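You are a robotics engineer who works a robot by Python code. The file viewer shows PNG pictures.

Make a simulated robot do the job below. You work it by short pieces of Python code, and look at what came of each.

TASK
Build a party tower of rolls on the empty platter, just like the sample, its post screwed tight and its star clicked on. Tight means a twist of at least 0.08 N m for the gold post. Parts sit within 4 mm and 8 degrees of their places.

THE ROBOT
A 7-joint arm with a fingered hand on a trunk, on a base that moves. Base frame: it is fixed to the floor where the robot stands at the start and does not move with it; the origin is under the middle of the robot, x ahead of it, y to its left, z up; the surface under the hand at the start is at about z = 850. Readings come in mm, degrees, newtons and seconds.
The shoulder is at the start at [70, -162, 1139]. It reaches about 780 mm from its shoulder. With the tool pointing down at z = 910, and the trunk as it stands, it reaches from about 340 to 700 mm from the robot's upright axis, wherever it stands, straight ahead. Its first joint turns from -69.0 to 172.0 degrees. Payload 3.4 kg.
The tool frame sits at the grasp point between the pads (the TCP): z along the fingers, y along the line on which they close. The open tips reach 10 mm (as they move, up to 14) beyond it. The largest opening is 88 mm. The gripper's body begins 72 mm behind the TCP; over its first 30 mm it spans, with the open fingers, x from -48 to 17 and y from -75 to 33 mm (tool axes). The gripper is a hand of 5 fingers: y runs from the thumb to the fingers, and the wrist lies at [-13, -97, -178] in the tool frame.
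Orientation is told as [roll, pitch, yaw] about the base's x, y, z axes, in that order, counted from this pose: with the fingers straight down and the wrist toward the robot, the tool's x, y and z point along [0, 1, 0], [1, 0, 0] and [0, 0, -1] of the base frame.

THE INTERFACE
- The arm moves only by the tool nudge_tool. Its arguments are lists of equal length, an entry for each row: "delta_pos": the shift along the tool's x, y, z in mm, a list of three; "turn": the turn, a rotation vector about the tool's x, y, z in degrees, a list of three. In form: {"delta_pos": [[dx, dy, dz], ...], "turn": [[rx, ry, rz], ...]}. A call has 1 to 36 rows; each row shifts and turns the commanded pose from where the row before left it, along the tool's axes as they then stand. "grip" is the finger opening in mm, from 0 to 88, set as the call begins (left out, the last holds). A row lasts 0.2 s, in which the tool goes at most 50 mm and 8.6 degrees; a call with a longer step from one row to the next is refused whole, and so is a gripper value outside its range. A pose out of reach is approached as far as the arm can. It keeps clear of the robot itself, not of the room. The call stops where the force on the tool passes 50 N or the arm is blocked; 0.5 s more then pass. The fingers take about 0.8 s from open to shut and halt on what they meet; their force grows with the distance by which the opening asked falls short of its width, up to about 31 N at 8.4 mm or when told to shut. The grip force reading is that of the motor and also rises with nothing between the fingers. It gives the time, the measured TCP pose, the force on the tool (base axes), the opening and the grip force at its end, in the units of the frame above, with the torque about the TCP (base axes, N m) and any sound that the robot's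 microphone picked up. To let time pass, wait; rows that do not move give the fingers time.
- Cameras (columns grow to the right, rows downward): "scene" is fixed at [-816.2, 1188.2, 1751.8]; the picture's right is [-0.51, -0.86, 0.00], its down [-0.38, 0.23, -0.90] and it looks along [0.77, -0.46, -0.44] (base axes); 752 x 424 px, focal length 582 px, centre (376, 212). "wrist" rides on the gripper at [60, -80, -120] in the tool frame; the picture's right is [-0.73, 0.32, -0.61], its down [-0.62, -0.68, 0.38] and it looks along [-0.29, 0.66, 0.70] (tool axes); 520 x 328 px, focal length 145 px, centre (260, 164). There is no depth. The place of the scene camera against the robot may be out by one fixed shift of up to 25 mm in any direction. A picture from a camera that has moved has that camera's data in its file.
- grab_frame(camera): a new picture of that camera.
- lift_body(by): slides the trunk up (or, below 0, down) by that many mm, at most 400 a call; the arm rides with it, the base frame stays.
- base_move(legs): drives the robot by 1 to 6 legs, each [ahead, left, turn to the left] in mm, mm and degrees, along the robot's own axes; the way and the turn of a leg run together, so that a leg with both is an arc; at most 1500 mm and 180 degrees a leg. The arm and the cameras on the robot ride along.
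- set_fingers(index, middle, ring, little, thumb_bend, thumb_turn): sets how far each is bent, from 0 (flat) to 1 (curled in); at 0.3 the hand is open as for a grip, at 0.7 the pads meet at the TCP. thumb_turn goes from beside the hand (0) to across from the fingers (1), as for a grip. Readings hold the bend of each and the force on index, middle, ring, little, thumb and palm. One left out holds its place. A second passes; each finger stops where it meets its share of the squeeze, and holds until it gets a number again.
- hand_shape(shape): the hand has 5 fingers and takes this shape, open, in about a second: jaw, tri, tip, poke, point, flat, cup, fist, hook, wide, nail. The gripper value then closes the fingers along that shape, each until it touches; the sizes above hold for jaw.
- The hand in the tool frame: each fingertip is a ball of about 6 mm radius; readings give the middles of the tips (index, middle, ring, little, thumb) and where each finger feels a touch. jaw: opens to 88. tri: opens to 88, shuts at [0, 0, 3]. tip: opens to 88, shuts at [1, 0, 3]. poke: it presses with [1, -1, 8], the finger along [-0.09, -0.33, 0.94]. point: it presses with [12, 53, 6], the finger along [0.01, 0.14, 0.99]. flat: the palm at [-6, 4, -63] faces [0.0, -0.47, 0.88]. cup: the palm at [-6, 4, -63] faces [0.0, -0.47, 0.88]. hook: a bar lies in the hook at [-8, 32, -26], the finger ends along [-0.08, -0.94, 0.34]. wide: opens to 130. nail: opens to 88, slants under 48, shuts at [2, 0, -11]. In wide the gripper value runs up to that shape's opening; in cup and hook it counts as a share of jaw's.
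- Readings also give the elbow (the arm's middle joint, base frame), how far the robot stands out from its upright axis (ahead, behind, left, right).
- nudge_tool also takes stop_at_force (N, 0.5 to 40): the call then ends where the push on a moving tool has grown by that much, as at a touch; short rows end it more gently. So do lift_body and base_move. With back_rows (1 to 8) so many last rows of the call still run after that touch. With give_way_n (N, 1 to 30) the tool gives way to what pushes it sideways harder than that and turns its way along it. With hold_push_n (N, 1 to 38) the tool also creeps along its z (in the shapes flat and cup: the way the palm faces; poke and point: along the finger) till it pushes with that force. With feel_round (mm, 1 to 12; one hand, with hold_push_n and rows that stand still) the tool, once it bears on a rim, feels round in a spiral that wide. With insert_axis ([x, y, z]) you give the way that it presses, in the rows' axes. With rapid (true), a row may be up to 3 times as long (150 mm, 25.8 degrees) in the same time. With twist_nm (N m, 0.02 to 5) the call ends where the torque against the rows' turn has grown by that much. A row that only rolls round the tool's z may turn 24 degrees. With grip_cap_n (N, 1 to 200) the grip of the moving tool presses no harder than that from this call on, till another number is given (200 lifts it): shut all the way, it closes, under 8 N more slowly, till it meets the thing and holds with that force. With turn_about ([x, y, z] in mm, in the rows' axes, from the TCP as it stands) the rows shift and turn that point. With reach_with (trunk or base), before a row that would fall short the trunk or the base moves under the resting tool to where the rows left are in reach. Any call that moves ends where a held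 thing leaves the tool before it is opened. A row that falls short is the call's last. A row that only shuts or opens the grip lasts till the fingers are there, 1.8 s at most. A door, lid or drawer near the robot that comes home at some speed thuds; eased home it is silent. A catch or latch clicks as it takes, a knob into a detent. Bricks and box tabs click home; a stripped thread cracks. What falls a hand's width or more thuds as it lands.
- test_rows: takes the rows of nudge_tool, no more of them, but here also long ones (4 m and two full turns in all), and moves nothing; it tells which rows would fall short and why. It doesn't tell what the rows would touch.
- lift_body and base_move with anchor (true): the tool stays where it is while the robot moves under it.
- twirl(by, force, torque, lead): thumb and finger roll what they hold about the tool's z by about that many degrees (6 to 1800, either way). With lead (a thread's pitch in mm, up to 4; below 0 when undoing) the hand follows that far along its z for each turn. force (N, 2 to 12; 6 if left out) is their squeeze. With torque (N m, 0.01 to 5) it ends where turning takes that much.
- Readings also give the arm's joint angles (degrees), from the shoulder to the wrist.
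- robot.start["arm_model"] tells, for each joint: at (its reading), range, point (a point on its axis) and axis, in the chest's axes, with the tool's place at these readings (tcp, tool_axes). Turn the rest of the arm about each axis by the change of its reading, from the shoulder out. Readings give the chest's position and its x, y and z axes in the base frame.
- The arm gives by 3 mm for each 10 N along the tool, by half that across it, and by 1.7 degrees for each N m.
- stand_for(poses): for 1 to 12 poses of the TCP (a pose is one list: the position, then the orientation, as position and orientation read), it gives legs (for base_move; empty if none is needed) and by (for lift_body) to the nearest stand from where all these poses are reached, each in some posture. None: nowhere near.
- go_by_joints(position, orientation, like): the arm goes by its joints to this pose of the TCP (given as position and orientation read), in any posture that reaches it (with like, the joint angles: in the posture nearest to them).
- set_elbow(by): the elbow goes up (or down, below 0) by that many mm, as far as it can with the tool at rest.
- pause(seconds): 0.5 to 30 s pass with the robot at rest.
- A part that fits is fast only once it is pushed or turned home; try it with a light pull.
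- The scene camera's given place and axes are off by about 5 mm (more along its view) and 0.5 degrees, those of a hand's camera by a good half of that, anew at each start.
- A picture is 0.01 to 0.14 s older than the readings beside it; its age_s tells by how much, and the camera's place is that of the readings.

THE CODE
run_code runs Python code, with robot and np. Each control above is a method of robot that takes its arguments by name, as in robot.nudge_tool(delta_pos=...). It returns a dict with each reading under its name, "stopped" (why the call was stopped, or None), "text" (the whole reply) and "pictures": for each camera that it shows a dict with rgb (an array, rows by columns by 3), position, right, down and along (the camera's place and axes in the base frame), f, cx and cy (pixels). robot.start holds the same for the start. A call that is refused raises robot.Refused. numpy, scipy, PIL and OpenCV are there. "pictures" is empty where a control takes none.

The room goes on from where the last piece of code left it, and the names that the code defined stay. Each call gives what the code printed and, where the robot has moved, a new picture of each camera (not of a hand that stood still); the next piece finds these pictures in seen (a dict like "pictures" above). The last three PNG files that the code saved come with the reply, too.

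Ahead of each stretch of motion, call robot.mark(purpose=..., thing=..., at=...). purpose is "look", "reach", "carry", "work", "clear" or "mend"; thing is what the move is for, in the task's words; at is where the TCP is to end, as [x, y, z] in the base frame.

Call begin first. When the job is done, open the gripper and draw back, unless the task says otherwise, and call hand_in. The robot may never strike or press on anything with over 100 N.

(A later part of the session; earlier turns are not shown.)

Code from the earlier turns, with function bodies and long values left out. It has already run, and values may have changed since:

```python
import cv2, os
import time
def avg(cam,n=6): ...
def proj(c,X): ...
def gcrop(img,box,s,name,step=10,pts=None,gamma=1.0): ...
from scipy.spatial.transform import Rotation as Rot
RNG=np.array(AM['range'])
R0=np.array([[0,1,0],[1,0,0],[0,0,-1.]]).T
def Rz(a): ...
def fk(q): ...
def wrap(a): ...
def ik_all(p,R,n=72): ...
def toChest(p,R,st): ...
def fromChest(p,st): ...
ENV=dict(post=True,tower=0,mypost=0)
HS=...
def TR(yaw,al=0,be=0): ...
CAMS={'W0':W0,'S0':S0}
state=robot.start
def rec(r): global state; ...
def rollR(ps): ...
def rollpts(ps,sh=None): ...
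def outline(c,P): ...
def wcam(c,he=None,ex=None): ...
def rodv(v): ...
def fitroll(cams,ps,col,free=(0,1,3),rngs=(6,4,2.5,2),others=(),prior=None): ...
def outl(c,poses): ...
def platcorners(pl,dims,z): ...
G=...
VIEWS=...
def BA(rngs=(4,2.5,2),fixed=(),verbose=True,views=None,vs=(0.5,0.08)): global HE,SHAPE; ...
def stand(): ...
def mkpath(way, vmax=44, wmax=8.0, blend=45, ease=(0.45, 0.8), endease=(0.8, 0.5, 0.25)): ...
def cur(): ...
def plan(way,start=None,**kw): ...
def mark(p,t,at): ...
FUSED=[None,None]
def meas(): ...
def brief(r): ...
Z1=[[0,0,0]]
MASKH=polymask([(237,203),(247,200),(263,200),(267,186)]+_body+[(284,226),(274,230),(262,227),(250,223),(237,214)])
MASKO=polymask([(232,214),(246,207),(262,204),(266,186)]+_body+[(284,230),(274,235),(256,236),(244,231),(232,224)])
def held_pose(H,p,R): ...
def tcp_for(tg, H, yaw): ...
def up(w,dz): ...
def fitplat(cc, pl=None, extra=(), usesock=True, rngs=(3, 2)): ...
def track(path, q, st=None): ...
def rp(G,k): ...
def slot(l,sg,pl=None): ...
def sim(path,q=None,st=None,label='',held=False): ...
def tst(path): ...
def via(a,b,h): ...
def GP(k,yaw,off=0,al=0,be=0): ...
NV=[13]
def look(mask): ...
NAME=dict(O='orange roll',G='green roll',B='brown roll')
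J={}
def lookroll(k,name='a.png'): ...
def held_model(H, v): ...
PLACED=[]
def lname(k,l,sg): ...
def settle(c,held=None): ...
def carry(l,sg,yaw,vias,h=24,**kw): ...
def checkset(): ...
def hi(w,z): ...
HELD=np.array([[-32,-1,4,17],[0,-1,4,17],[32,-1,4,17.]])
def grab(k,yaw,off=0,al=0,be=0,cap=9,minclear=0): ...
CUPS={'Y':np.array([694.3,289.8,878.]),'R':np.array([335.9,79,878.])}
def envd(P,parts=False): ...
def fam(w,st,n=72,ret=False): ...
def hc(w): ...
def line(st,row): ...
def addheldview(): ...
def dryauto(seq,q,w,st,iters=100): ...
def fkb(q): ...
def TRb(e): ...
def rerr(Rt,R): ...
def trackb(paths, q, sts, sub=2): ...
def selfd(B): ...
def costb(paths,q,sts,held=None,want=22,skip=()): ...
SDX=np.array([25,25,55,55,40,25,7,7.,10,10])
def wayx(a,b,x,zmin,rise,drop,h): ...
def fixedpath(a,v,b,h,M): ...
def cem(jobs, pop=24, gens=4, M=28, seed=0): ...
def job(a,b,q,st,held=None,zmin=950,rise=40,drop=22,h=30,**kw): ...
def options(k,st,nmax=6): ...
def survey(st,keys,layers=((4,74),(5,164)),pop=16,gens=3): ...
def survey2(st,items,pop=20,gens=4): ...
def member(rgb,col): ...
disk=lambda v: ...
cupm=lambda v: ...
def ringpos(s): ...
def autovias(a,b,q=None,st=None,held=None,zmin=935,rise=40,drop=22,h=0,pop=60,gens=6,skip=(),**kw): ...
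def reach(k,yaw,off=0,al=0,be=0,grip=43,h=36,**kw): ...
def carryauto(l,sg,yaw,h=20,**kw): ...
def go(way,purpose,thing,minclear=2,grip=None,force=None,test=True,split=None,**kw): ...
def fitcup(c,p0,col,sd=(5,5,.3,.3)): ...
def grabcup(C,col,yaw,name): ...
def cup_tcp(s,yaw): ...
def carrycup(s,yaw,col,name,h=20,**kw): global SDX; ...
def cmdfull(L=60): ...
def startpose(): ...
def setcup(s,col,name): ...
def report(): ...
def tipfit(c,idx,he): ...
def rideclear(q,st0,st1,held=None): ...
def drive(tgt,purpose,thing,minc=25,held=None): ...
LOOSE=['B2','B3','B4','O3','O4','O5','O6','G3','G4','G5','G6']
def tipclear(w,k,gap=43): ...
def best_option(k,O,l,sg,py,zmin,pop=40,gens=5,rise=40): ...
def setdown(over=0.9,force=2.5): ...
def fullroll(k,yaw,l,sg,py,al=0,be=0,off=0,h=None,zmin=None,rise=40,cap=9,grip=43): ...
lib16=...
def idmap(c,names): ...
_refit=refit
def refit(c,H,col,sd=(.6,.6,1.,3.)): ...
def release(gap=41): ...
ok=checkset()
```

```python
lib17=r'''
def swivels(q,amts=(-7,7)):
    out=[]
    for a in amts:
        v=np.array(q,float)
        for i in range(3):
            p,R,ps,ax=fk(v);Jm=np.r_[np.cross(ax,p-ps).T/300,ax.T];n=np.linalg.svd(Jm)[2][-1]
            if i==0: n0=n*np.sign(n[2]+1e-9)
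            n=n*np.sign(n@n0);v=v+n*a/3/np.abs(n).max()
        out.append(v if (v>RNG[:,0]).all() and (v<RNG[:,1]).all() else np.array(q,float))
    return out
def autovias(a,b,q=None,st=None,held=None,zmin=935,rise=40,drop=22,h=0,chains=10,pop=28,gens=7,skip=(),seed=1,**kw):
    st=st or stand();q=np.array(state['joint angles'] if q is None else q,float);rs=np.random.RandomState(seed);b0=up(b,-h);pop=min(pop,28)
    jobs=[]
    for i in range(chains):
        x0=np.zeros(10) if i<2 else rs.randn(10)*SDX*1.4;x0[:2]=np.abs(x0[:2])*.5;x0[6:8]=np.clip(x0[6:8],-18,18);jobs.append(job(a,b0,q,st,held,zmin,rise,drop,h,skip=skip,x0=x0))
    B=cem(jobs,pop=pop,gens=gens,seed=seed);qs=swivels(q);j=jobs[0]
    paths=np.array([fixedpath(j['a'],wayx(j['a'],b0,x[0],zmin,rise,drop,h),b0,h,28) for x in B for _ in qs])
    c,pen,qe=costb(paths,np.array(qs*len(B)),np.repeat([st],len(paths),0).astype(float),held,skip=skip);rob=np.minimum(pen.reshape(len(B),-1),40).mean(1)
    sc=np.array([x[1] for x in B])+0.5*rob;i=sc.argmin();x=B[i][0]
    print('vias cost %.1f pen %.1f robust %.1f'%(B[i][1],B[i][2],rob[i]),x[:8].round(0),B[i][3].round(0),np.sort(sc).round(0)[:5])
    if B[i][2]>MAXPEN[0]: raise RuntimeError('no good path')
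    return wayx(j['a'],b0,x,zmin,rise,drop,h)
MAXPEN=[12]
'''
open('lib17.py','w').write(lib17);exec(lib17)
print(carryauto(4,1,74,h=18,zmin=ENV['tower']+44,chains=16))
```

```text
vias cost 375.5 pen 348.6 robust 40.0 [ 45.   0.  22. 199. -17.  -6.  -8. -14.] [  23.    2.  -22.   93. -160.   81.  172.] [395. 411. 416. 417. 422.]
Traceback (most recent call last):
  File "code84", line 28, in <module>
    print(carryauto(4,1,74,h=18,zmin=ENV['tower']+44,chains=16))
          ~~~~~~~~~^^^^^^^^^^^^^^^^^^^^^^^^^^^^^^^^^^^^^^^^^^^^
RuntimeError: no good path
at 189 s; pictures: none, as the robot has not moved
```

```python
lib18=r'''
def R2yabb(R,y0):
    M=R0.T@R;e=Rot.from_matrix(M).as_euler('xyz',degrees=True);y=np.degrees(np.unwrap(np.radians(-e[:,2])));y+=360*np.round((y0-y[0])/360)
    return np.c_[y,e[:,0],e[:,1]]
def jway(a,b,qA,qB,dq,A,B,st,n=7):
    t=np.linspace(0,1,n+2)[:,None];Q=qA+(qB-qA)*t+4*t*(1-t)*dq;p,R,_,_=fkb(Q);Rb=Rz(st[2]);W=np.c_[fromChest(p,st),R2yabb(Rb@R,A[3])]
    W+=(A-W[0])*(1-t)+np.r_[(B-W[-1])[:3],wrap((B-W[-1])[3]),(B-W[-1])[4:]]*t
    return W
def jpath(a,W,b,h,ease=True):
    sh=np.r_[0,0,0,W[-1,3]-b[3],0,0];kw={} if ease else dict(ease=(),endease=())
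    return mkpath([a]+list(W)+[up(b,h)+sh],vmax=40,blend=[24]+[200]*(len(W)-2)+[24],**kw),sh
def jvias(a,b,q=None,st=None,held=None,zmin=950,rise=40,drop=22,h=30,sg=(-1,),pop=24,gens=6,seed=0,skip=(),top=4):
    st=st or stand();q=np.array(state['joint angles'] if q is None else q,float);rs=np.random.RandomState(seed);b=up(b,-h)
    A=hi(a,max(a[2]+rise,zmin));B=hi(b,max(b[2]+h+drop,zmin));qA=track(mkpath([a,A],vmax=30),q,st)[-1,:7]
    pc,Rc=toChest(B[:3],TR(*B[3:]),st);qs,e,m,_=ik_all(pc,Rc,36);ok=np.isin(np.sign(qs[:,5]),sg)&(m>6)&(qs[:,2]<20)&(np.abs(qs[:,4]+qs[:,6]-qA[4]-qA[6])<220)
    qs=qs[ok];qs=qs[np.argsort(np.abs(qs-qA).sum(1))][:8]
    best=[(np.zeros(7),1e9,1e9,None) for _ in qs];sd=np.array([14,10,14,10,18,12,18.]);M=30
    def fp(W):
        pa,sh=jpath(a,W,b,h,False);pa=np.r_[a[None],pa];t=np.linspace(0,len(pa)-1,M-2)
        return np.r_[np.stack([np.interp(t,np.arange(len(pa)),pa[:,k]) for k in range(6)],1),[up(b,h/2)+sh,b+sh]]
    for g in range(gens):
        X=np.array([x[0]+rs.randn(pop,7)*sd*(rs.rand(pop,7)<.6)*.75**g for x in best]);X[:,0]=[x[0] for x in best]
        paths=np.array([fp(jway(a,b,qA,qB,x,A,B,st)) for qB,xs in zip(qs,X) for x in xs]);N=len(paths)
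        c,pen,qe=costb(paths,np.repeat([q],N,0),np.repeat([st],N,0).astype(float),held,skip=skip)
        low=(np.maximum(0,min(zmin,945)-paths[:,4:-6,2])**2).sum(1)*.02;c=c+low;pen=pen+low
        for i in range(len(qs)): k=c[i*pop:(i+1)*pop].argmin();best[i]=(X[i,k],c[i*pop+k],pen[i*pop+k],qe[i*pop+k])
    Ws=[jway(a,b,qA,qB,x[0],A,B,st) for qB,x in zip(qs,best)];sw=swivels(q);paths=np.array([fp(W) for W in Ws for _ in sw])
    c,pen,qe=costb(paths,np.array(sw*len(Ws)),np.repeat([st],len(paths),0).astype(float),held,skip=skip);rob=np.minimum(pen.reshape(len(Ws),-1),40).mean(1)
    sc=np.array([x[1] for x in best])+.5*rob
    return [(sc[i],best[i][2],rob[i],best[i][3],Ws[i]) for i in np.argsort(sc)[:top]]
'''
open('lib18.py','w').write(lib18);exec(lib18)
w=tcp_for(slot(4,1),J['H'],74);c0=cur();t=time.time()
JV=jvias(c0,up(w,18),held=HELD,zmin=ENV['tower']+44,h=18);print(time.time()-t)
for sc,pen,rob,qe,W in JV:
    pa,sh=jpath(c0,W,w,18);print(round(sc),round(pen,1),round(rob,1),qe.round(0),tst(pa));sim(pa)
print(JV[0][4].round(0))
```

```text
4.635254621505737
28 0.0 0.1 [  95.   12. -136.   97.   43.  -35.   91.] every row is in reach
 27 rows err 0 margin 4 (j6 row 3) step 12 end [  98.   12. -135.   99.   45.  -36.   90.] {'hand-sample': (34, 0)}
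28 0.0 0.5 [  97.   10. -138.   97.   42.  -34.   95.] every row is in reach
 27 rows err 0 margin 5 (j6 row 4) step 12 end [ 100.   11. -138.   99.   44.  -34.   94.] {'hand-sample': (34, 0)}
29 0.0 1.0 [  98.    8. -141.   97.   41.  -32.   99.] every row is in reach
 27 rows err 0 margin 4 (j6 row 3) step 13 end [ 101.    9. -141.   99.   43.  -32.   97.] {'hand-sample': (34, 0)}
29 0.0 0.1 [  79.   22. -112.   97.   44.  -50.   68.] every row is in reach
 28 rows err 0 margin 4 (j6 row 3) step 9 end [  81.   23. -111.   99.   46.  -52.   68.] {'hand-sample': (34, 0)}
[[ 457.   51. 1016.  210.    6.   -0.]
 [ 436.  160. 1007.  191.    3.  -15.]
 [ 425.  265. 1017.  167.   -8.  -23.]
 [ 428.  359. 1032.  143.  -20.  -21.]
 [ 440.  438. 1041.  122.  -27.  -13.]
 [ 452.  500. 1039.  106.  -25.   -3.]
 [ 457.  544. 1031.   92.  -18.    3.]
 [ 453.  568. 1024.   81.   -7.    4.]
 [ 441.  575. 1029.   74.    6.   -0.]]
at 189 s; pictures: scene, wrist
```

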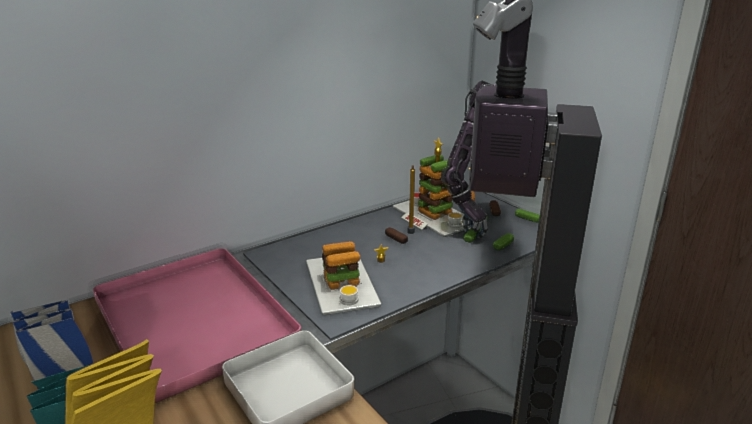

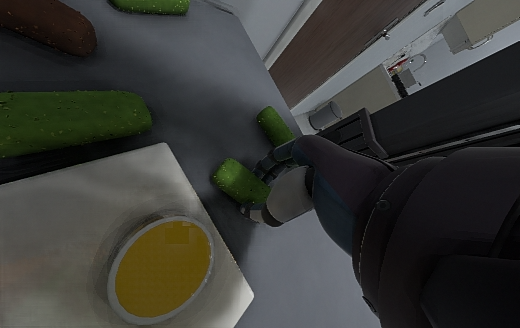

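```python
lib19=r'''
def transit(w,h,held=None,zA=950,zB=950,rise=40,sg=(-1,1),cart=True):
    # returns waypoints (ending at w) and blends
    a=cur();cands=[];ra=max(rise,zA-a[2]);dr=max(22,zB-w[2])
    try:
        for s in sg:
            for sc,pen,rob,qe,W in jvias(a,w,held=held,zmin=940,rise=ra,drop=dr,h=h,sg=(s,),top=2):
                sh=np.r_[0,0,0,W[-1,3]-w[3],0,0];cands.append((sc+.5+(2 if s>0 else 0),pen,rob,qe,list(W)+[w+sh],[24]+[200]*(len(W)-2)+[24],'joint'))
    except Exception as e: print('jvias',repr(e))
    if cart:
        st=stand();q=np.array(state['joint angles']);b0=up(w,-h);rs=np.random.RandomState(1)
        jobs=[job(a,b0,q,st,held,940,ra,dr,h,x0=np.zeros(10)) for i in range(3)];B=cem(jobs,pop=40,gens=6);qs=swivels(q)
        for x,c,pen,qe in B:
            v=wayx(a,b0,x,940,ra,dr,h);pa=fixedpath(a,v,b0,h,28);rob=np.minimum(costb(np.array([pa,pa]),np.array(qs),np.array([st,st],float),held)[1],40).mean()
            cands.append((c+.5*rob+(2 if qe[5]>0 else 0),pen,rob,qe,v+[w],[26,150,26],'cart'))
    cands.sort(key=lambda c:c[0])
    for sc,pen,rob,qe,way,bl,kind in cands:
        if pen>MAXPEN[0]: break
        tx=tst(plan(way,vmax=40,blend=bl))
        if tx.startswith('every'):
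            print('transit',kind,'score %.1f pen %.1f robust %.1f'%(sc,pen,rob),qe.round(0),[(round(c[0]),c[6][0]) for c in cands[:6]]);return way,bl
        print('  refused by test:',tx[:80])
    raise RuntimeError('no good path %s'%[(round(c[0]),round(c[1]),c[6]) for c in cands[:6]])
def reach(k,yaw,off=0,al=0,be=0,grip=43,h=36,dz=0,**kw):
    w=up(GP(k,yaw,off,al,be),h+dz);way,bl=transit(w,h,**kw);go(way,'reach',NAME[k[0]],grip=grip,vmax=40,blend=bl);return lookroll(k)
def carryauto(l,sg,yaw,h=20,**kw):
    w=tcp_for(slot(l,sg),J['H'],yaw);way,bl=transit(up(w,h),h,held=HELD,zB=ENV['tower']+44,**kw);yaw=way[-1][3]
    ok=carry(l,sg,yaw,lambda w:way[:-1],h=h,vmax=40,blend=bl)
    if ok: addheldview()
    return ok
def fullroll(k,yaw,l,sg,py,al=0,be=0,off=0,h=None,rise=42,cap=9,grip=43,**kw):
    if not reach(k,yaw,off,al,be,rise=rise,grip=grip,**kw): print('check the roll');return False
    grab(k,cur()[3],off,al,be,cap=cap);LOOSE.remove(k)
    second=any(int(n[2])==l for n in PLACED)
    return carryauto(l,sg,py,h=h or (30 if second else 18))
CUPS['sample']=np.array([543,56,889.]);CUPS['sample2']=np.array([749,72,889.])
'''
open('lib19.py','w').write(lib19);exec(lib19)
print(carryauto(4,1,74,h=18))
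```

```text
transit joint score 27.0 pen 0.0 robust 0.2 [  96.   11. -137.   97.   42.  -34.   93.] [(27, 'j'), (27, 'j'), (36, 'j'), (37, 'j'), (422, 'c'), (453, 'c')]
 25 rows err 0 margin 10 (j3 row 23) step 14 end [  99.   12. -136.   99.   45.  -35.   92.] {'hand-sample': (34, 1), 'hand-cupsample': (37, 0)}
clock: 194.9 | stopped: None | position: [442.7, 575.7, 1007.5] | orientation: [-0.3, 5.9, 74.0] | contact_force: [-0.6, -0.6, -0.1] | finger_gap: 26.7 | gripper_force: 8.8 | finger forces: [4.3, 4.1, 0.0, 0.0, 8.3, 0.1]
  joints differ [91.3, 17.9, -125.5, 99.8, 46.2, -42.9, 80.1]
in-hand change [ 0.2 -0.2  0.3  0.4] (0.08, 0.54)
view offset [ 2.15 -1.06 -1.53 -0.27  0.09  0.76] (0.2, [11, 50, 55, 19], [8, 19, 13, 34, 174, 140])
to go [ -3.2   0.6 -17.3   0.4  -0.1  -0.6]
True
at 195 s; pictures: scene, wrist, a.png
```

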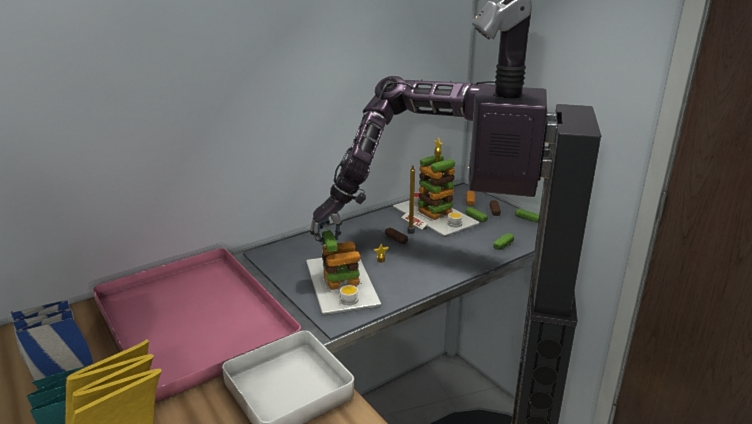

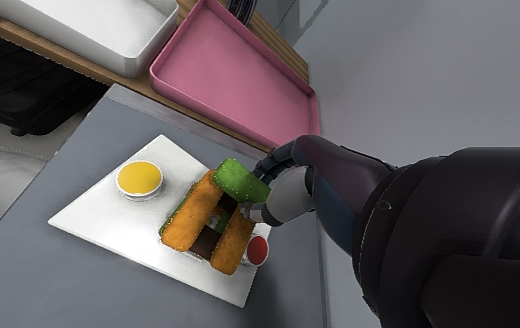

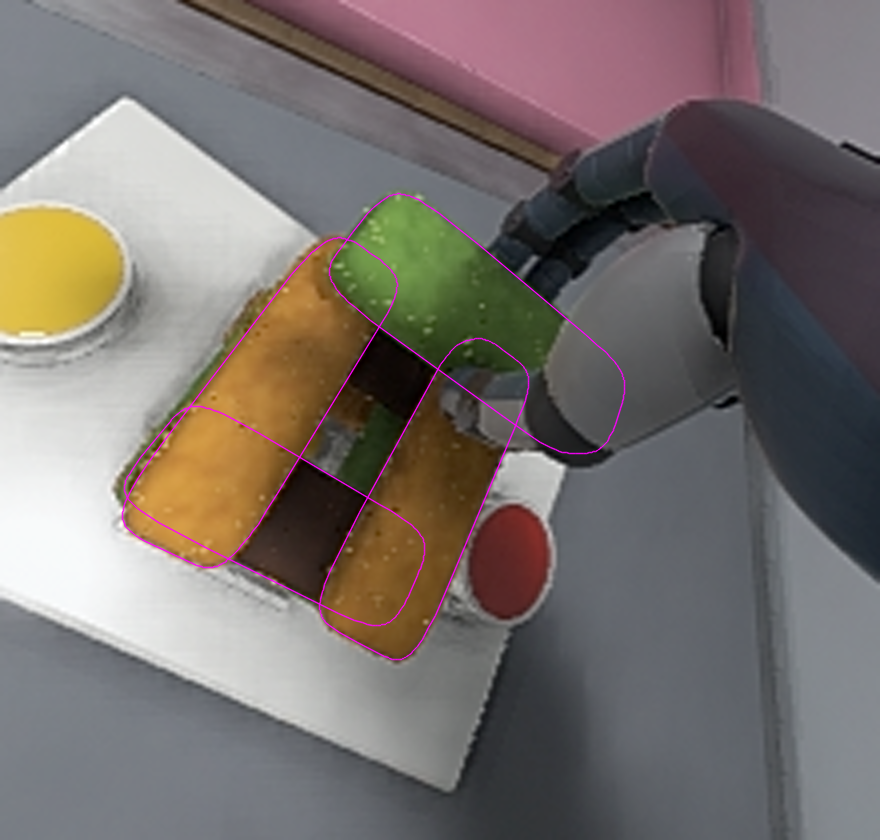

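```python
def localBA():
    vs=[v for v,V in VIEWS.items() if any(k[1]=='L' for k in V['rolls'])]
    BA((2.5,2),fixed=('he','sc','sh','zt','T','pl','pd','spl'),verbose=False,views=vs);report()
def reaim():
    c=CAMS['W%d'%NV[0]];localBA();FUSED[1]=c['tcp'];hp=held_pose(J['H2'],*c['tcp']);cc=settle(c,hp)
    J['w']=tcp_for(slot(J['l'],J['sg']),J['H2'],J['yaw']);print('to go',(J['w']-cur()).round(1));return cc
_carryauto=carryauto
def carryauto(l,sg,yaw,h=20,**kw):
    ok=_carryauto(l,sg,yaw,h,**kw)
    if ok: reaim()
    return ok
cc=reaim();c=CAMS['W%d'%NV[0]];print(cmdfull()[0],c['tcp'][0],fitplat(wcam(c)))
gcrop(c['rgb'],(40,120,320,320),4,'a.png',0,outl(cc,[rp(G,j) for j in PLACED[-3:]])+[proj(cc,platcorners(G['pl'],G['pd'],G['zt'][0]+G['pd'][2]))],gamma=0.8);
```

```text
OL0a -1.7 0.1 |1.7| 1.9; OL0b 0.6 0.2 |0.6| 1.2; GL1a -0.4 0.6 |0.8| 0.5; GL1b 1.9 -0.2 |1.9| -1.1; BL2a 1.4 2.1 |2.5| 0.1; BL2b 1.1 1.5 |1.9| 0.4; OL3a -1.3 -1.0 |1.6| 1.8; OL3b -1.4 -0.4 |1.5| 0.2; 
view offset [ 0.83 -0.69 -0.46 -0.17  0.01  0.25] (0.12, [10, 50, 55, 19], [9, 19, 12, 33, 176, 140])
to go [ -1.9   0.3 -18.4   0.3  -0.1  -0.1]
[ 440.4974788   573.50093629 1007.08378907] [ 441.91988325  575.26264351 1007.63156303] (array([431.50252258, 546.67978259, -15.91445561]), (0.07, [(0, 10), (1, 50), (2, 55), (3, 19)]))
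at 195 s; pictures: scene, wrist, a.png
```

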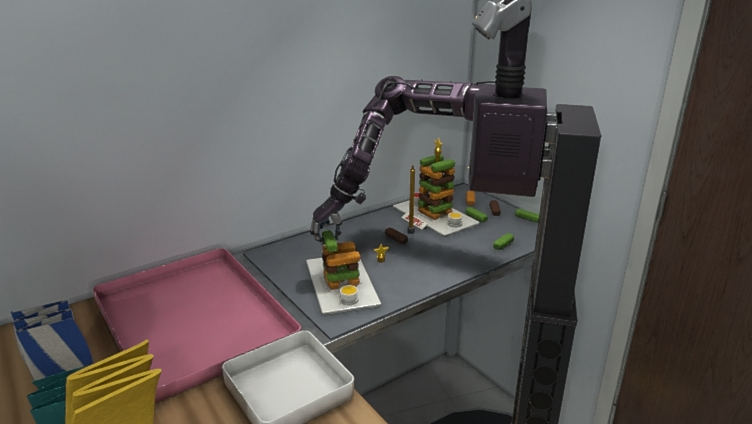

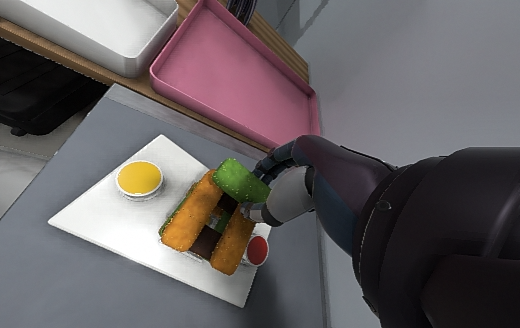

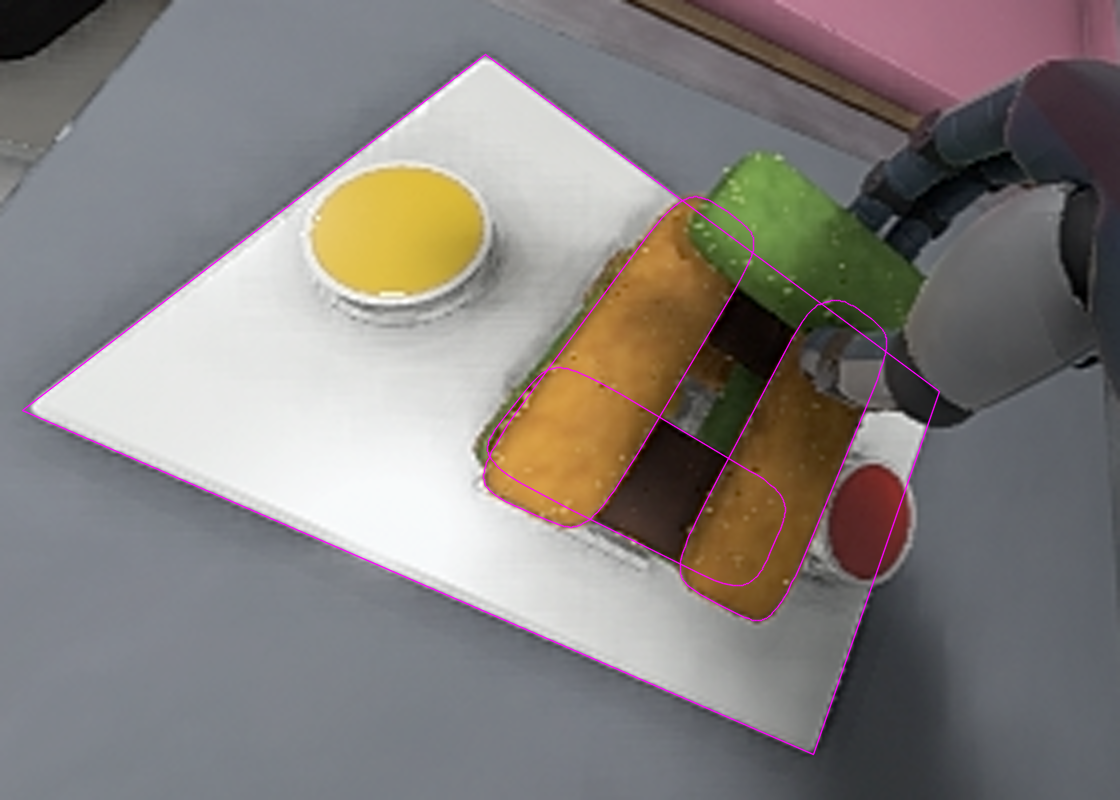

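```python
def startpose():
    p,R=meas();pc,Rc=cmdfull(80)
    d=Rot.from_matrix(R.T@Rc).as_rotvec(degrees=True)
    if np.linalg.norm(d)>1.5 or np.linalg.norm(pc-p)>5: print('cmd differs',pc-p,d)
    return 0.3*pc+0.7*p,R@rodv(0.6*d)
ok=setdown();print(ok)
if ok: release()
```

```text
5 rows err 0 margin 21 (j3 row 4) step 0 end [  88.   17. -126.   97.   44.  -42.   81.] {'hand-tower': (29, 4)}
clock: 197.3 | stopped: stopped in row 5: the force on the tool changed by as much as was asked; the commanded pose now lies on the row's line, as far along as the tool got | position: [440.2, 574.5, 988.6] | orientation: [-0.3, 5.9, 74.0] | contact_force: [-0.5, 0.4, -0.3] | finger_gap: 26.7 | gripper_force: 9.5 | finger forces: [4.5, 4.2, 0.0, 0.0, 8.5, 0.0]
view offset [ 1.01 -0.34 -0.72 -0.14  0.06  0.29] (0.14, [10, 47, 55, 19], [45, 21, 10, 33, 168, 136])
at set-down: error xyz, yaw, pitch [ 0.1 -0.7 -0.4 -0.2  0.3] (0.11, 0.54) dz tcp 112.1
True
clock: 198.6 | stopped: None | position: [440.4, 574.2, 988.1] | orientation: [-0.3, 5.9, 74.0] | contact_force: [0.5, 0.0, 0.4] | finger_gap: 41.2 | gripper_force: 0.2 | finger forces: [0.1, 0.1, 0.0, 0.1, 0.0, 0.1]
view offset [ 0.98 -0.31 -0.76 -0.07  0.03  0.32] (0.14, [6, 47, 55, 19], [42, 20, 12, 33, 168, 115])
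released: error [-0.3 -1.7] yaw -0.2 (0.13, 0.54)
at 199 s; pictures: scene, wrist, b.png
```

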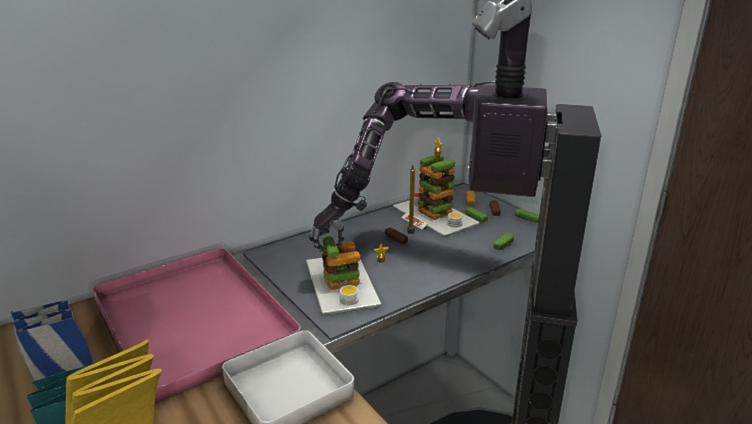

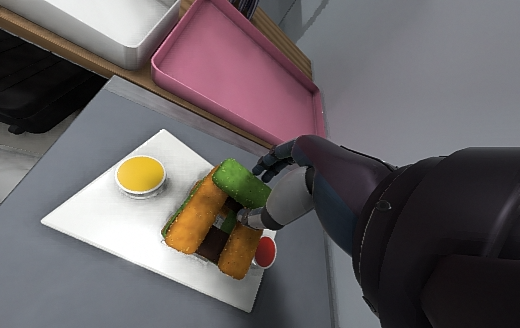

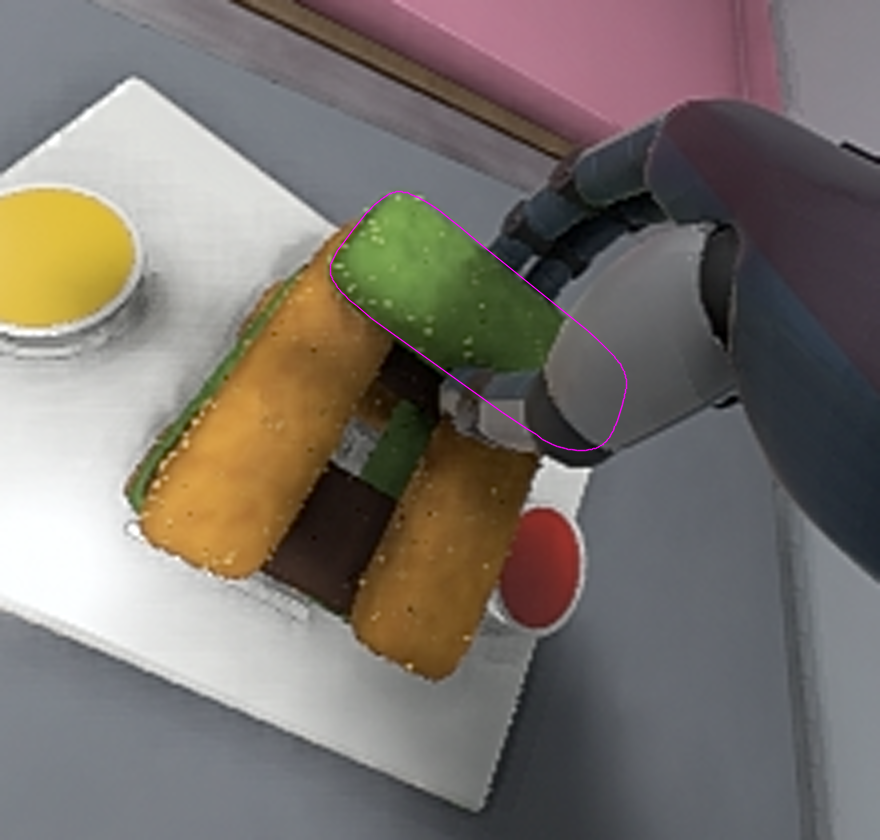

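```python
t=time.time();print(fullroll('G4',197,4,-1,74),time.time()-t)
```

```text
transit cart score 28.4 pen 2.4 robust 2.6 [  60.   80. -147.  112.   86.  -32. -131.] [(28, 'c'), (28, 'c'), (29, 'c'), (29, 'j'), (29, 'j'), (29, 'j')]
 21 rows err 0 margin 0 (j3 row 18) step 23 end [  67.   90. -147.  120.   82.  -43. -131.] {'hand-tower': (21, 0)}
clock: 204.0 | stopped: None | position: [367.2, -2.6, 914.8] | orientation: [0.2, -0.1, -162.5] | contact_force: [0.5, -0.4, -0.6] | finger_gap: 43.0 | gripper_force: 0.1 | finger forces: [0.0, 0.1, 0.0, 0.0, 0.1, 0.0]
  joints differ [54.3, 90.0, -133.4, 119.7, 81.7, -43.2, -130.7]
G4 seen [367.2  -2.5 873.1 107.2] (0.1, [0.66]) shift [ 0.2  0.5  0.  -0.2]
 5 rows err 0 margin 11 (j3 row 4) step 2 end [  50.   81. -135.  112.   86.  -35. -132.] {}
clock: 205.4 | stopped: None | position: [366.6, -1.2, 876.6] | orientation: [0.2, -0.1, -162.5] | contact_force: [0.4, 0.2, 0.4] | finger_gap: 43.0 | gripper_force: 0.1 | finger forces: [0.1, 0.0, 0.1, 0.1, 0.0, 0.0]
  joints differ [41.7, 81.8, -125.6, 111.6, 84.2, -36.8, -131.5]
clock: 207.0 | stopped: None | position: [366.6, -1.3, 876.6] | orientation: [0.2, -0.1, -162.5] | contact_force: [-0.7, 0.1, -0.1] | finger_gap: 27.0 | gripper_force: 9.1 | finger forces: [4.4, 4.0, 0.0, 0.1, 8.4, 0.0]
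in hand [ 0.1 -1.7  3.2] yaw off 0.3 [-0.6 -1.5 -0.6 -0. ] (0.14, 0.52)
transit cart score 23.5 pen 0.0 robust 0.0 [ 52.  34. -84. 113.  24. -65.  57.] [(24, 'c'), (24, 'c'), (24, 'c'), (24, 'j'), (24, 'j'), (44, 'j')]
 20 rows err 0 margin 6 (j4 row 12) step 24 end [ 55.  35. -83. 117.  28. -69.  57.] {'hand-tower': (34, 19)}
clock: 212.2 | stopped: None | position: [423.9, 518.4, 1018.3] | orientation: [0.2, -0.2, 73.6] | contact_force: [0.1, -0.3, -0.4] | finger_gap: 24.8 | gripper_force: 8.7 | finger forces: [4.4, 3.9, 0.0, 0.0, 8.2, 0.0]
in-hand change [-0.3 -0.6 -0.8 -1.3] (0.1, 0.29)
view offset [ 1.78  0.67 -0.41 -0.06 -0.06  0.25] (0.14, [25, 55, 19], [25, 26, 88, 37, 55])
to go [ -1.3   0.4 -29.9  -0.2  -0.1  -0.3]
OL0a -1.7 0.1 |1.7| 1.9; OL0b 0.6 0.2 |0.6| 1.2; GL1a -0.4 0.7 |0.8| 0.5; GL1b 1.9 -0.2 |1.9| -1.0; BL2a 1.4 2.1 |2.5| 0.2; BL2b 1.0 1.5 |1.9| 0.3; OL3a -1.6 -1.0 |1.9| 2.0; OL3b -1.7 -0.4 |1.7| 0.4; GL4a -0.5 -0.7 |0.8| 0.2; 
view offset [ 1.39  0.75 -0.08 -0.05 -0.08  0.12] (0.11, [25, 55, 19], [26, 27, 90, 38, 57])
to go [ -0.9   0.4 -30.2  -0.2  -0.   -0.2]
True 53.49216914176941
at 212 s; pictures: scene, wrist, c.png, a.png
```

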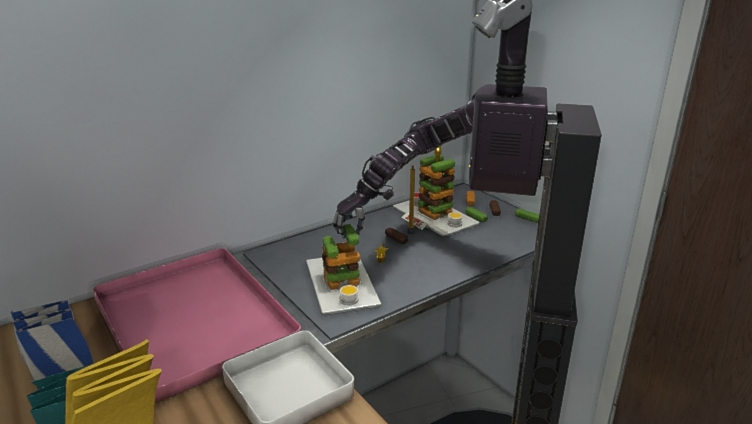

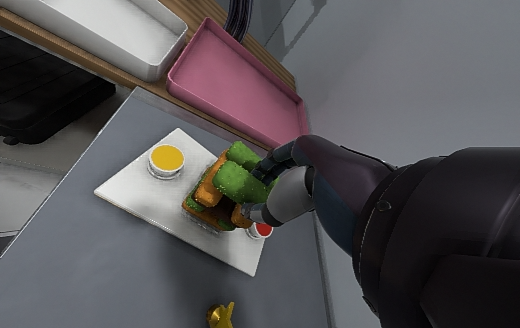

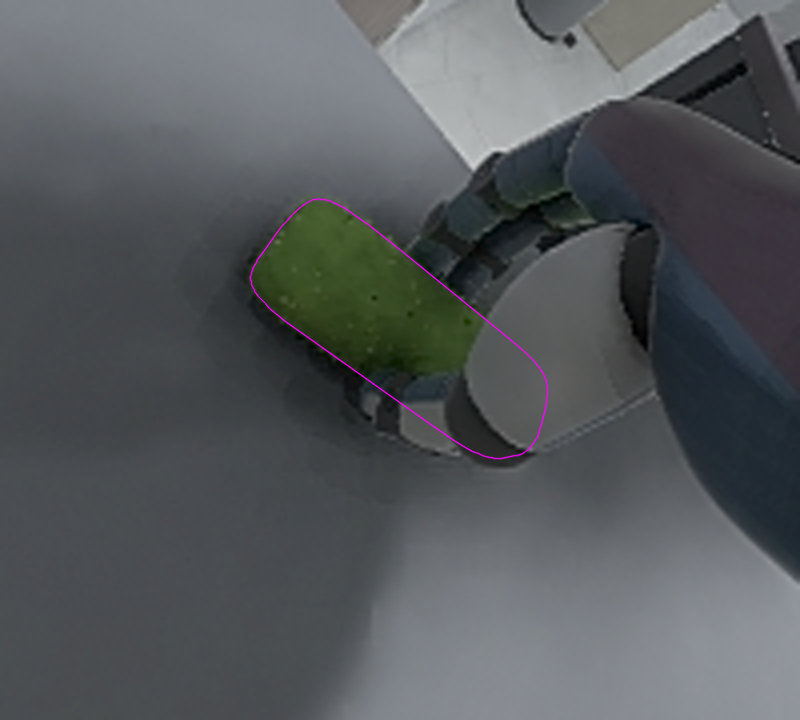

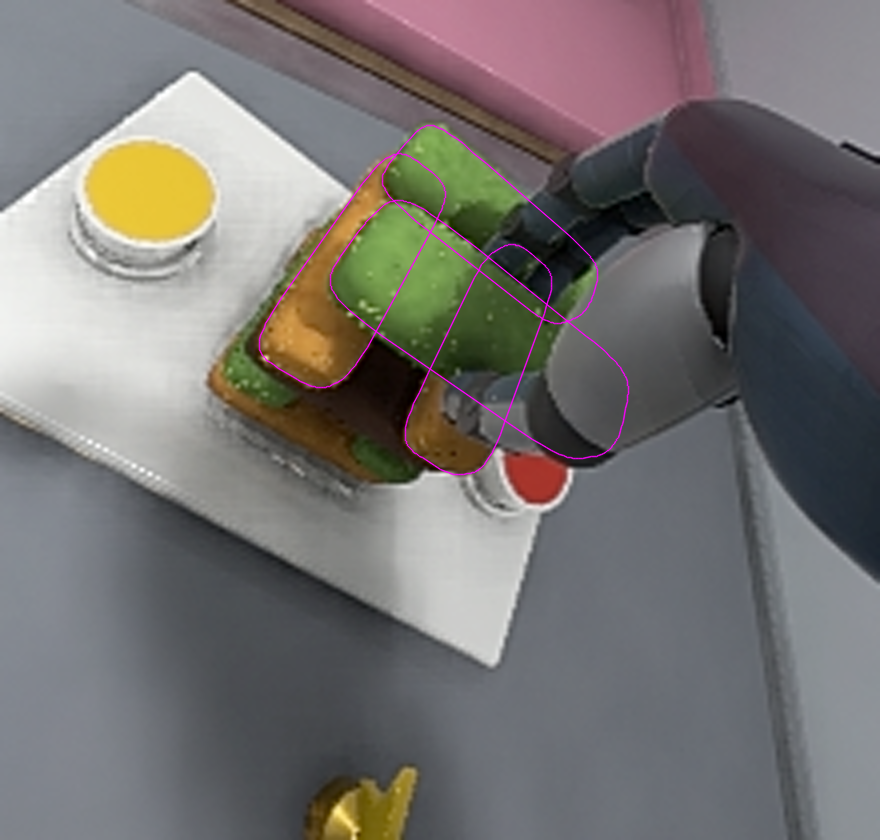

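```python
ok=setdown();print(ok)
if ok:
    release(39)
    for k,O in(('B2',[(99,0,-24,-15),(99,0,-28,-15),(99,0,-24,-20),(99,4,-24,-18),(99,0,-20,-20),(279,0,0,0),(279,0,10,0),(279,0,-10,0)]),('B3',[(57,0,-24,0),(57,0,-18,0),(57,6,-15,0),(237,0,0,0),(237,0,-12,0)])):
        for o in O:
            g=GP(k,o[0],o[3],o[1],o[2]);d=envd(HS[:,:3]@TR(*g[3:]).T+g[:3],True);print(k,o,{a:int((v-HS[:,3]).min()) for a,v in d.items() if (v-HS[:,3]).min()<45},tipclear(g,k))
    best_option('B2',[(99,0,-26,-18),(279,0,0,0)],5,1,164,1035,pop=60,gens=6)
    best_option('B3',[(57,0,-24,0),(57,0,-18,0),(237,0,0,0),(237,0,-12,0)],5,1,164,1035,pop=60,gens=6)
```

```text
8 rows err 0 margin 12 (j6 row 0) step 0 end [ 51.  34. -83. 114.  24. -66.  57.] {'hand-tower': (3, 7)}
clock: 214.2 | stopped: None | position: [424.4, 520.1, 988.1] | orientation: [0.1, -0.3, 73.7] | contact_force: [1.1, 0.3, 1.6] | finger_gap: 25.1 | gripper_force: 9.0 | finger forces: [4.9, 3.9, 0.0, 0.0, 8.4, 0.0]
view offset [ 1.31 -0.36  0.35 -0.01 -0.2   0.32] (0.14, [25, 52, 19], [29, 44, 91, 22, 77])
at set-down: error xyz, yaw, pitch [ 1.1  0.   0.6  0.6 -0.6] (0.13, 0.5) dz tcp 112.2
True
clock: 215.6 | stopped: None | position: [424.8, 517.8, 988.1] | orientation: [0.2, -0.3, 73.5] | contact_force: [-1.3, -0.3, 1.3] | finger_gap: 39.2 | gripper_force: 0.0 | finger forces: [0.1, 0.4, 0.0, 0.1, 0.0, 0.1]
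view offset [ 0.18  0.55 -0.16  0.1  -0.06  0.18] (0.15, [25, 51, 19], [22, 27, 87, 6, 82])
released: error [ 1.1 -0.1] yaw 0.6 (0.16, 0.53)
B2 (99, 0, -24, -15) {'post': 12} {}
B2 (99, 0, -28, -15) {'post': 19} {}
B2 (99, 0, -24, -20) {'post': 17} {}
B2 (99, 4, -24, -18) {'post': 19} {}
B2 (99, 0, -20, -20) {'post': 10} {}
B2 (279, 0, 0, 0) {'post': 17} {}
B2 (279, 0, 10, 0) {'post': 17} {}
B2 (279, 0, -10, 0) {'post': 17} {}
B3 (57, 0, -24, 0) {'right': 23} {}
B3 (57, 0, -18, 0) {'right': 12} {}
B3 (57, 6, -15, 0) {'right': 23} {}
B3 (237, 0, 0, 0) {'sample': 30} {}
B3 (237, 0, -12, 0) {} {}
B2 (99, 0, -26, -18) 19 {} cost 14 pen 0 [ 27.  71. -89. 106. -35. -21.  62.] | 16 pen 0 [  72.   36. -102.  104.   91.  -31.  -69.]
B2 (279, 0, 0, 0) 17 {} cost 51 pen 26 [  80.   31. -146.   87.   86.  -66. -172.] | 29 pen 8 [  88.   16. -122.   78.  141.  -46.  -87.]
B3 (57, 0, -24, 0) 23 {} cost 27 pen 1 [  12.   79. -129.   70.  105.   66.  -17.] | 29 pen 0 [ 50.  31. -70.  98.  81. -56. -74.]
B3 (57, 0, -18, 0) 12 {} cost 26 pen 0 [   7.   79. -123.   66.   96.   63.   -7.] | 30 pen 1 [ 61.  30. -83.  94.  92. -52. -72.]
B3 (237, 0, 0, 0) 30 {} cost 533 pen 501 [   7.   86.  -83.   88.   70.  -50. -172.] | 398 pen 367 [ 59.  20. -73.  78.  95. -74. -70.]
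B3 (237, 0, -12, 0) 53 {} cost 33 pen 1 [ -2.  77. -60.  56. -83.  66. -43.] | 32 pen 4 [ 51.  24. -65.  90. -96.  70. 109.]
at 216 s; pictures: scene, wrist, b.png
```

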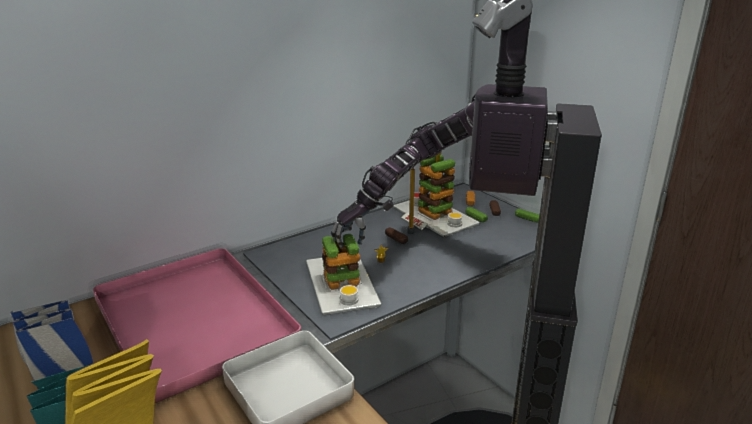

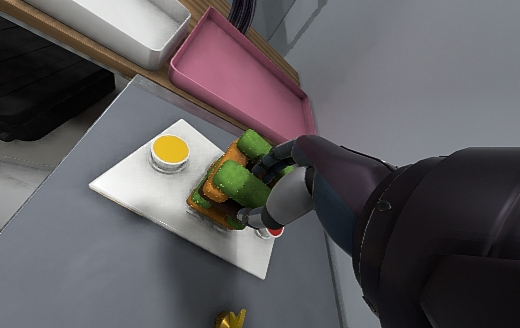

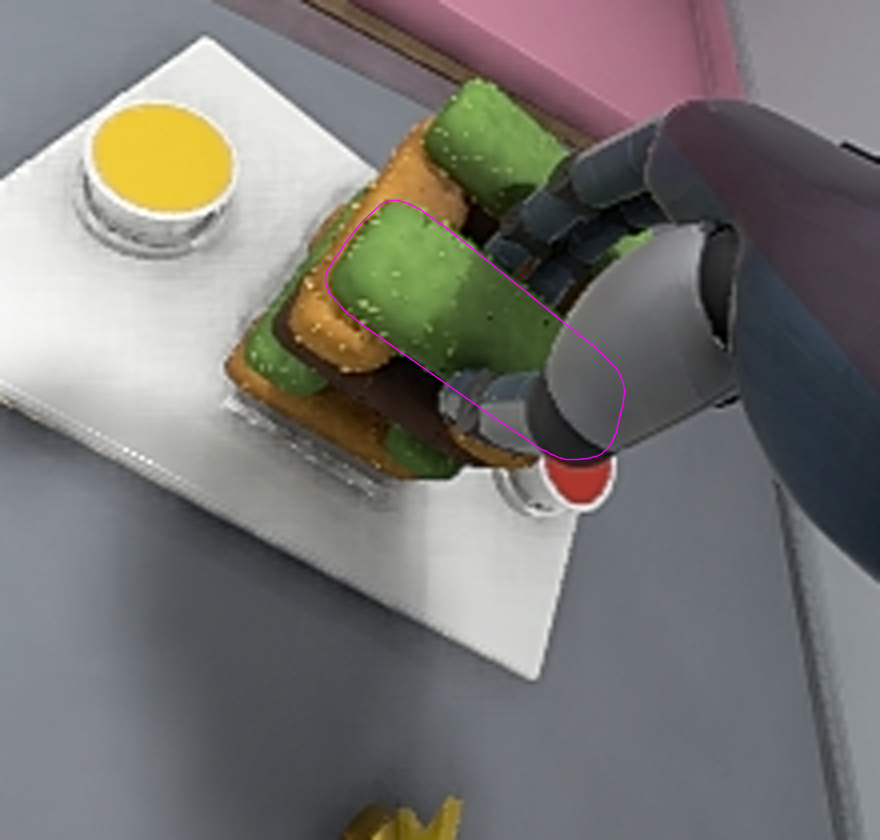

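```python
print(state['text'])
c=CAMS['W%d'%NV[0]];cc=settle(c)
for n in PLACED[-2:]: print(n,fitroll([cc],rp(G,n),'G',rngs=(2.5,2),others=[rp(G,j) for j in PLACED if j!=n],prior=[.1,.1,.3])[0]-rp(G,n))
p,R=meas()
for n in PLACED[-2:]: print(n,((rp(G,n)[:3]-p)@R).round(1))
gcrop(c['rgb'],(205,115,315,235),9,'a.png',0,outl(cc,[rp(G,j) for j in PLACED[-2:]]),gamma=0.7);
S2=avg('scene',4);gcrop(S2['rgb'],(310,205,390,305),11,'b.png',0,gamma=0.7);
```

```text
clock: 215.6
position: [424.8, 517.8, 988.1]
orientation: [0.2, -0.3, 73.5]
contact_force: [-1.3, -0.3, 1.3]
mean force: [0.21, -0.27, 0.71]
torque: [0.01, -0.02, -0.01]
finger_gap: 39.2
gripper_force: 0.0
shape: tri
bend: [0.52, 0.52, 0.97, 0.97, 0.52, 1.0]
finger forces: [0.1, 0.4, 0.0, 0.1, 0.0, 0.1]
fingertips: [[7.8, 26.1, 3.9], [-8.7, 25.1, 3.0], [-21.1, -7.0, -49.1], [-29.7, -6.5, -53.0], [0.0, -26.6, 3.1]]
touch: [-, [-8.0, 42.1, -2.1], -, -, -]
joint angles: [50.5, 34.5, -82.9, 114.2, 23.9, -65.6, 56.5]
elbow: [530.9, 189.7, 1186.2]
joints allow a turn about the tool's z of: [20.0, -200.0]
trunk travel left (down, up): [-844.0, 96.0]
robot x, y, heading: [109.0, 214.7, 44.8]
stands out: [493.0, 261.0, 261.0, 377.0]
chest position: [111.7, 214.3, 1357.3]
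chest axes: [[0.7078, 0.7064, -0.0006], [-0.7064, 0.7078, 0.0013], [0.0014, -0.0005, 1.0]]
view offset [ 0.46  0.64 -0.38  0.16 -0.05  0.27] (0.2, [25, 51, 19], [25, 89, 6, 81, 108])
GL4a [ 0.27289146 -0.23893974  0.         -0.5528905 ]
GL4b [-0.0999085   0.47420212  0.          1.16595424]
GL4a [ 1.6 55.4  2.8]
GL4b [ 0.  -1.8  2.7]
at 216 s; pictures: a.png, b.png
```

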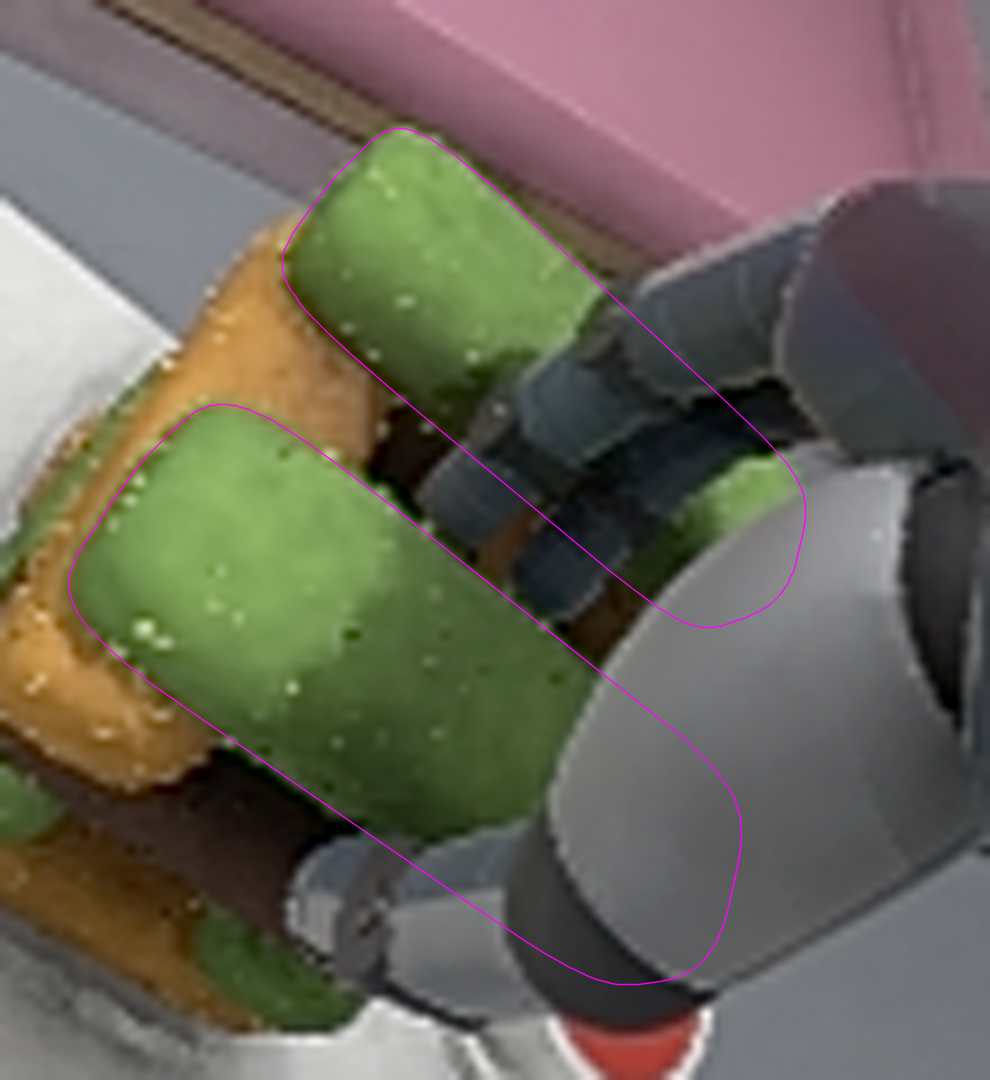

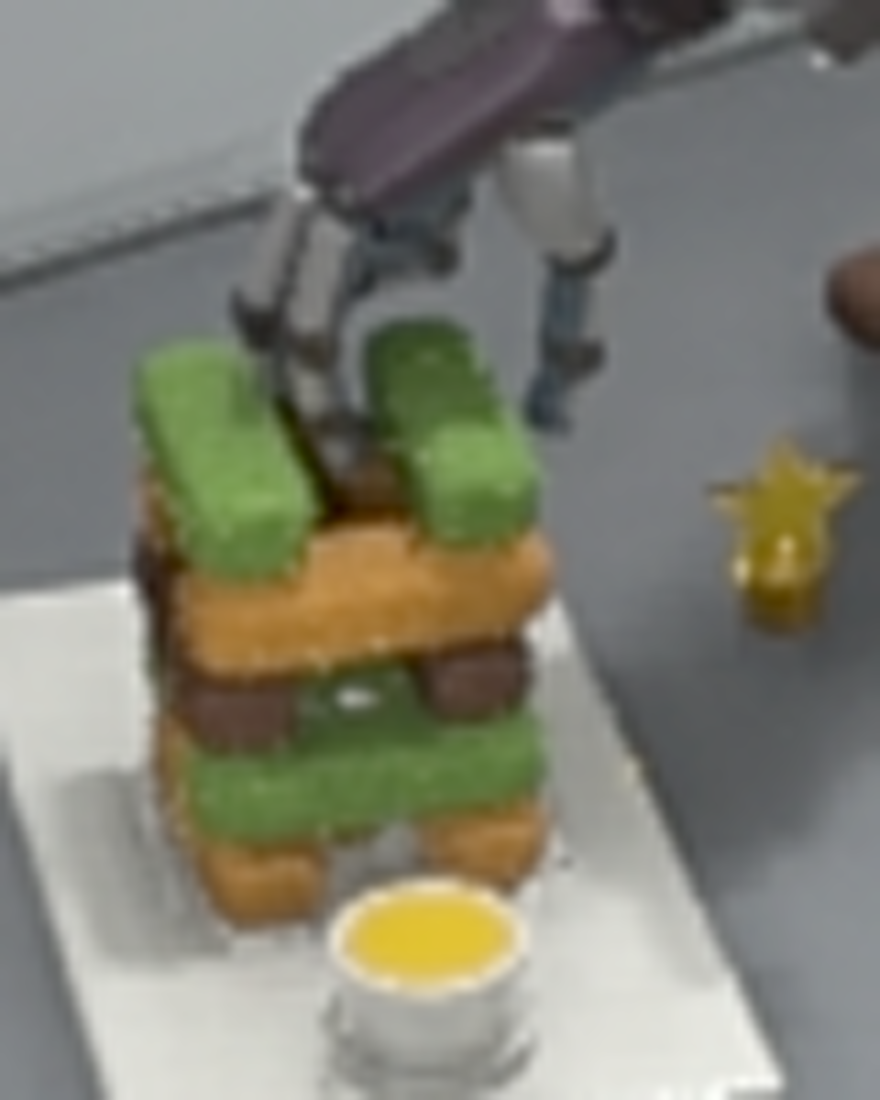

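```python
import types
from PIL import Image
a=robot.grab_frame(camera='wrist');b=robot.grab_frame(camera='scene')
def pic(r,n): return r['pictures'][n] if 'pictures' in r and n in r['pictures'] else r
w_=pic(a,'wrist');s_=pic(b,'scene')
Image.fromarray(w_['rgb']).resize((1040,656),Image.LANCZOS).save('w.png')
Image.fromarray(s_['rgb']).resize((1504,848),Image.LANCZOS).save('s.png')
for k in LOOSE: print(k,rp(G,k).round(1))
print(stand(),cur())
```

```text
B2 [576.4 268.6 873.1   9.2]
B3 [ 571.3 -144.7  873.1  -33.3]
O4 [765.  -47.2 873.1   3.7]
O5 [ 682.9 -124.1  873.1  -39.2]
G5 [564.1 -53.6 873.1   2.3]
G6 [ 466.4 -202.4  873.1   19.2]
(111.7, 214.3, np.float64(44.943279546659205), 219.0) [425.20534404 519.77852078 987.72885619  73.75154789  -0.11664198   0.44983542]
at 216 s; pictures: w.png, s.png
```

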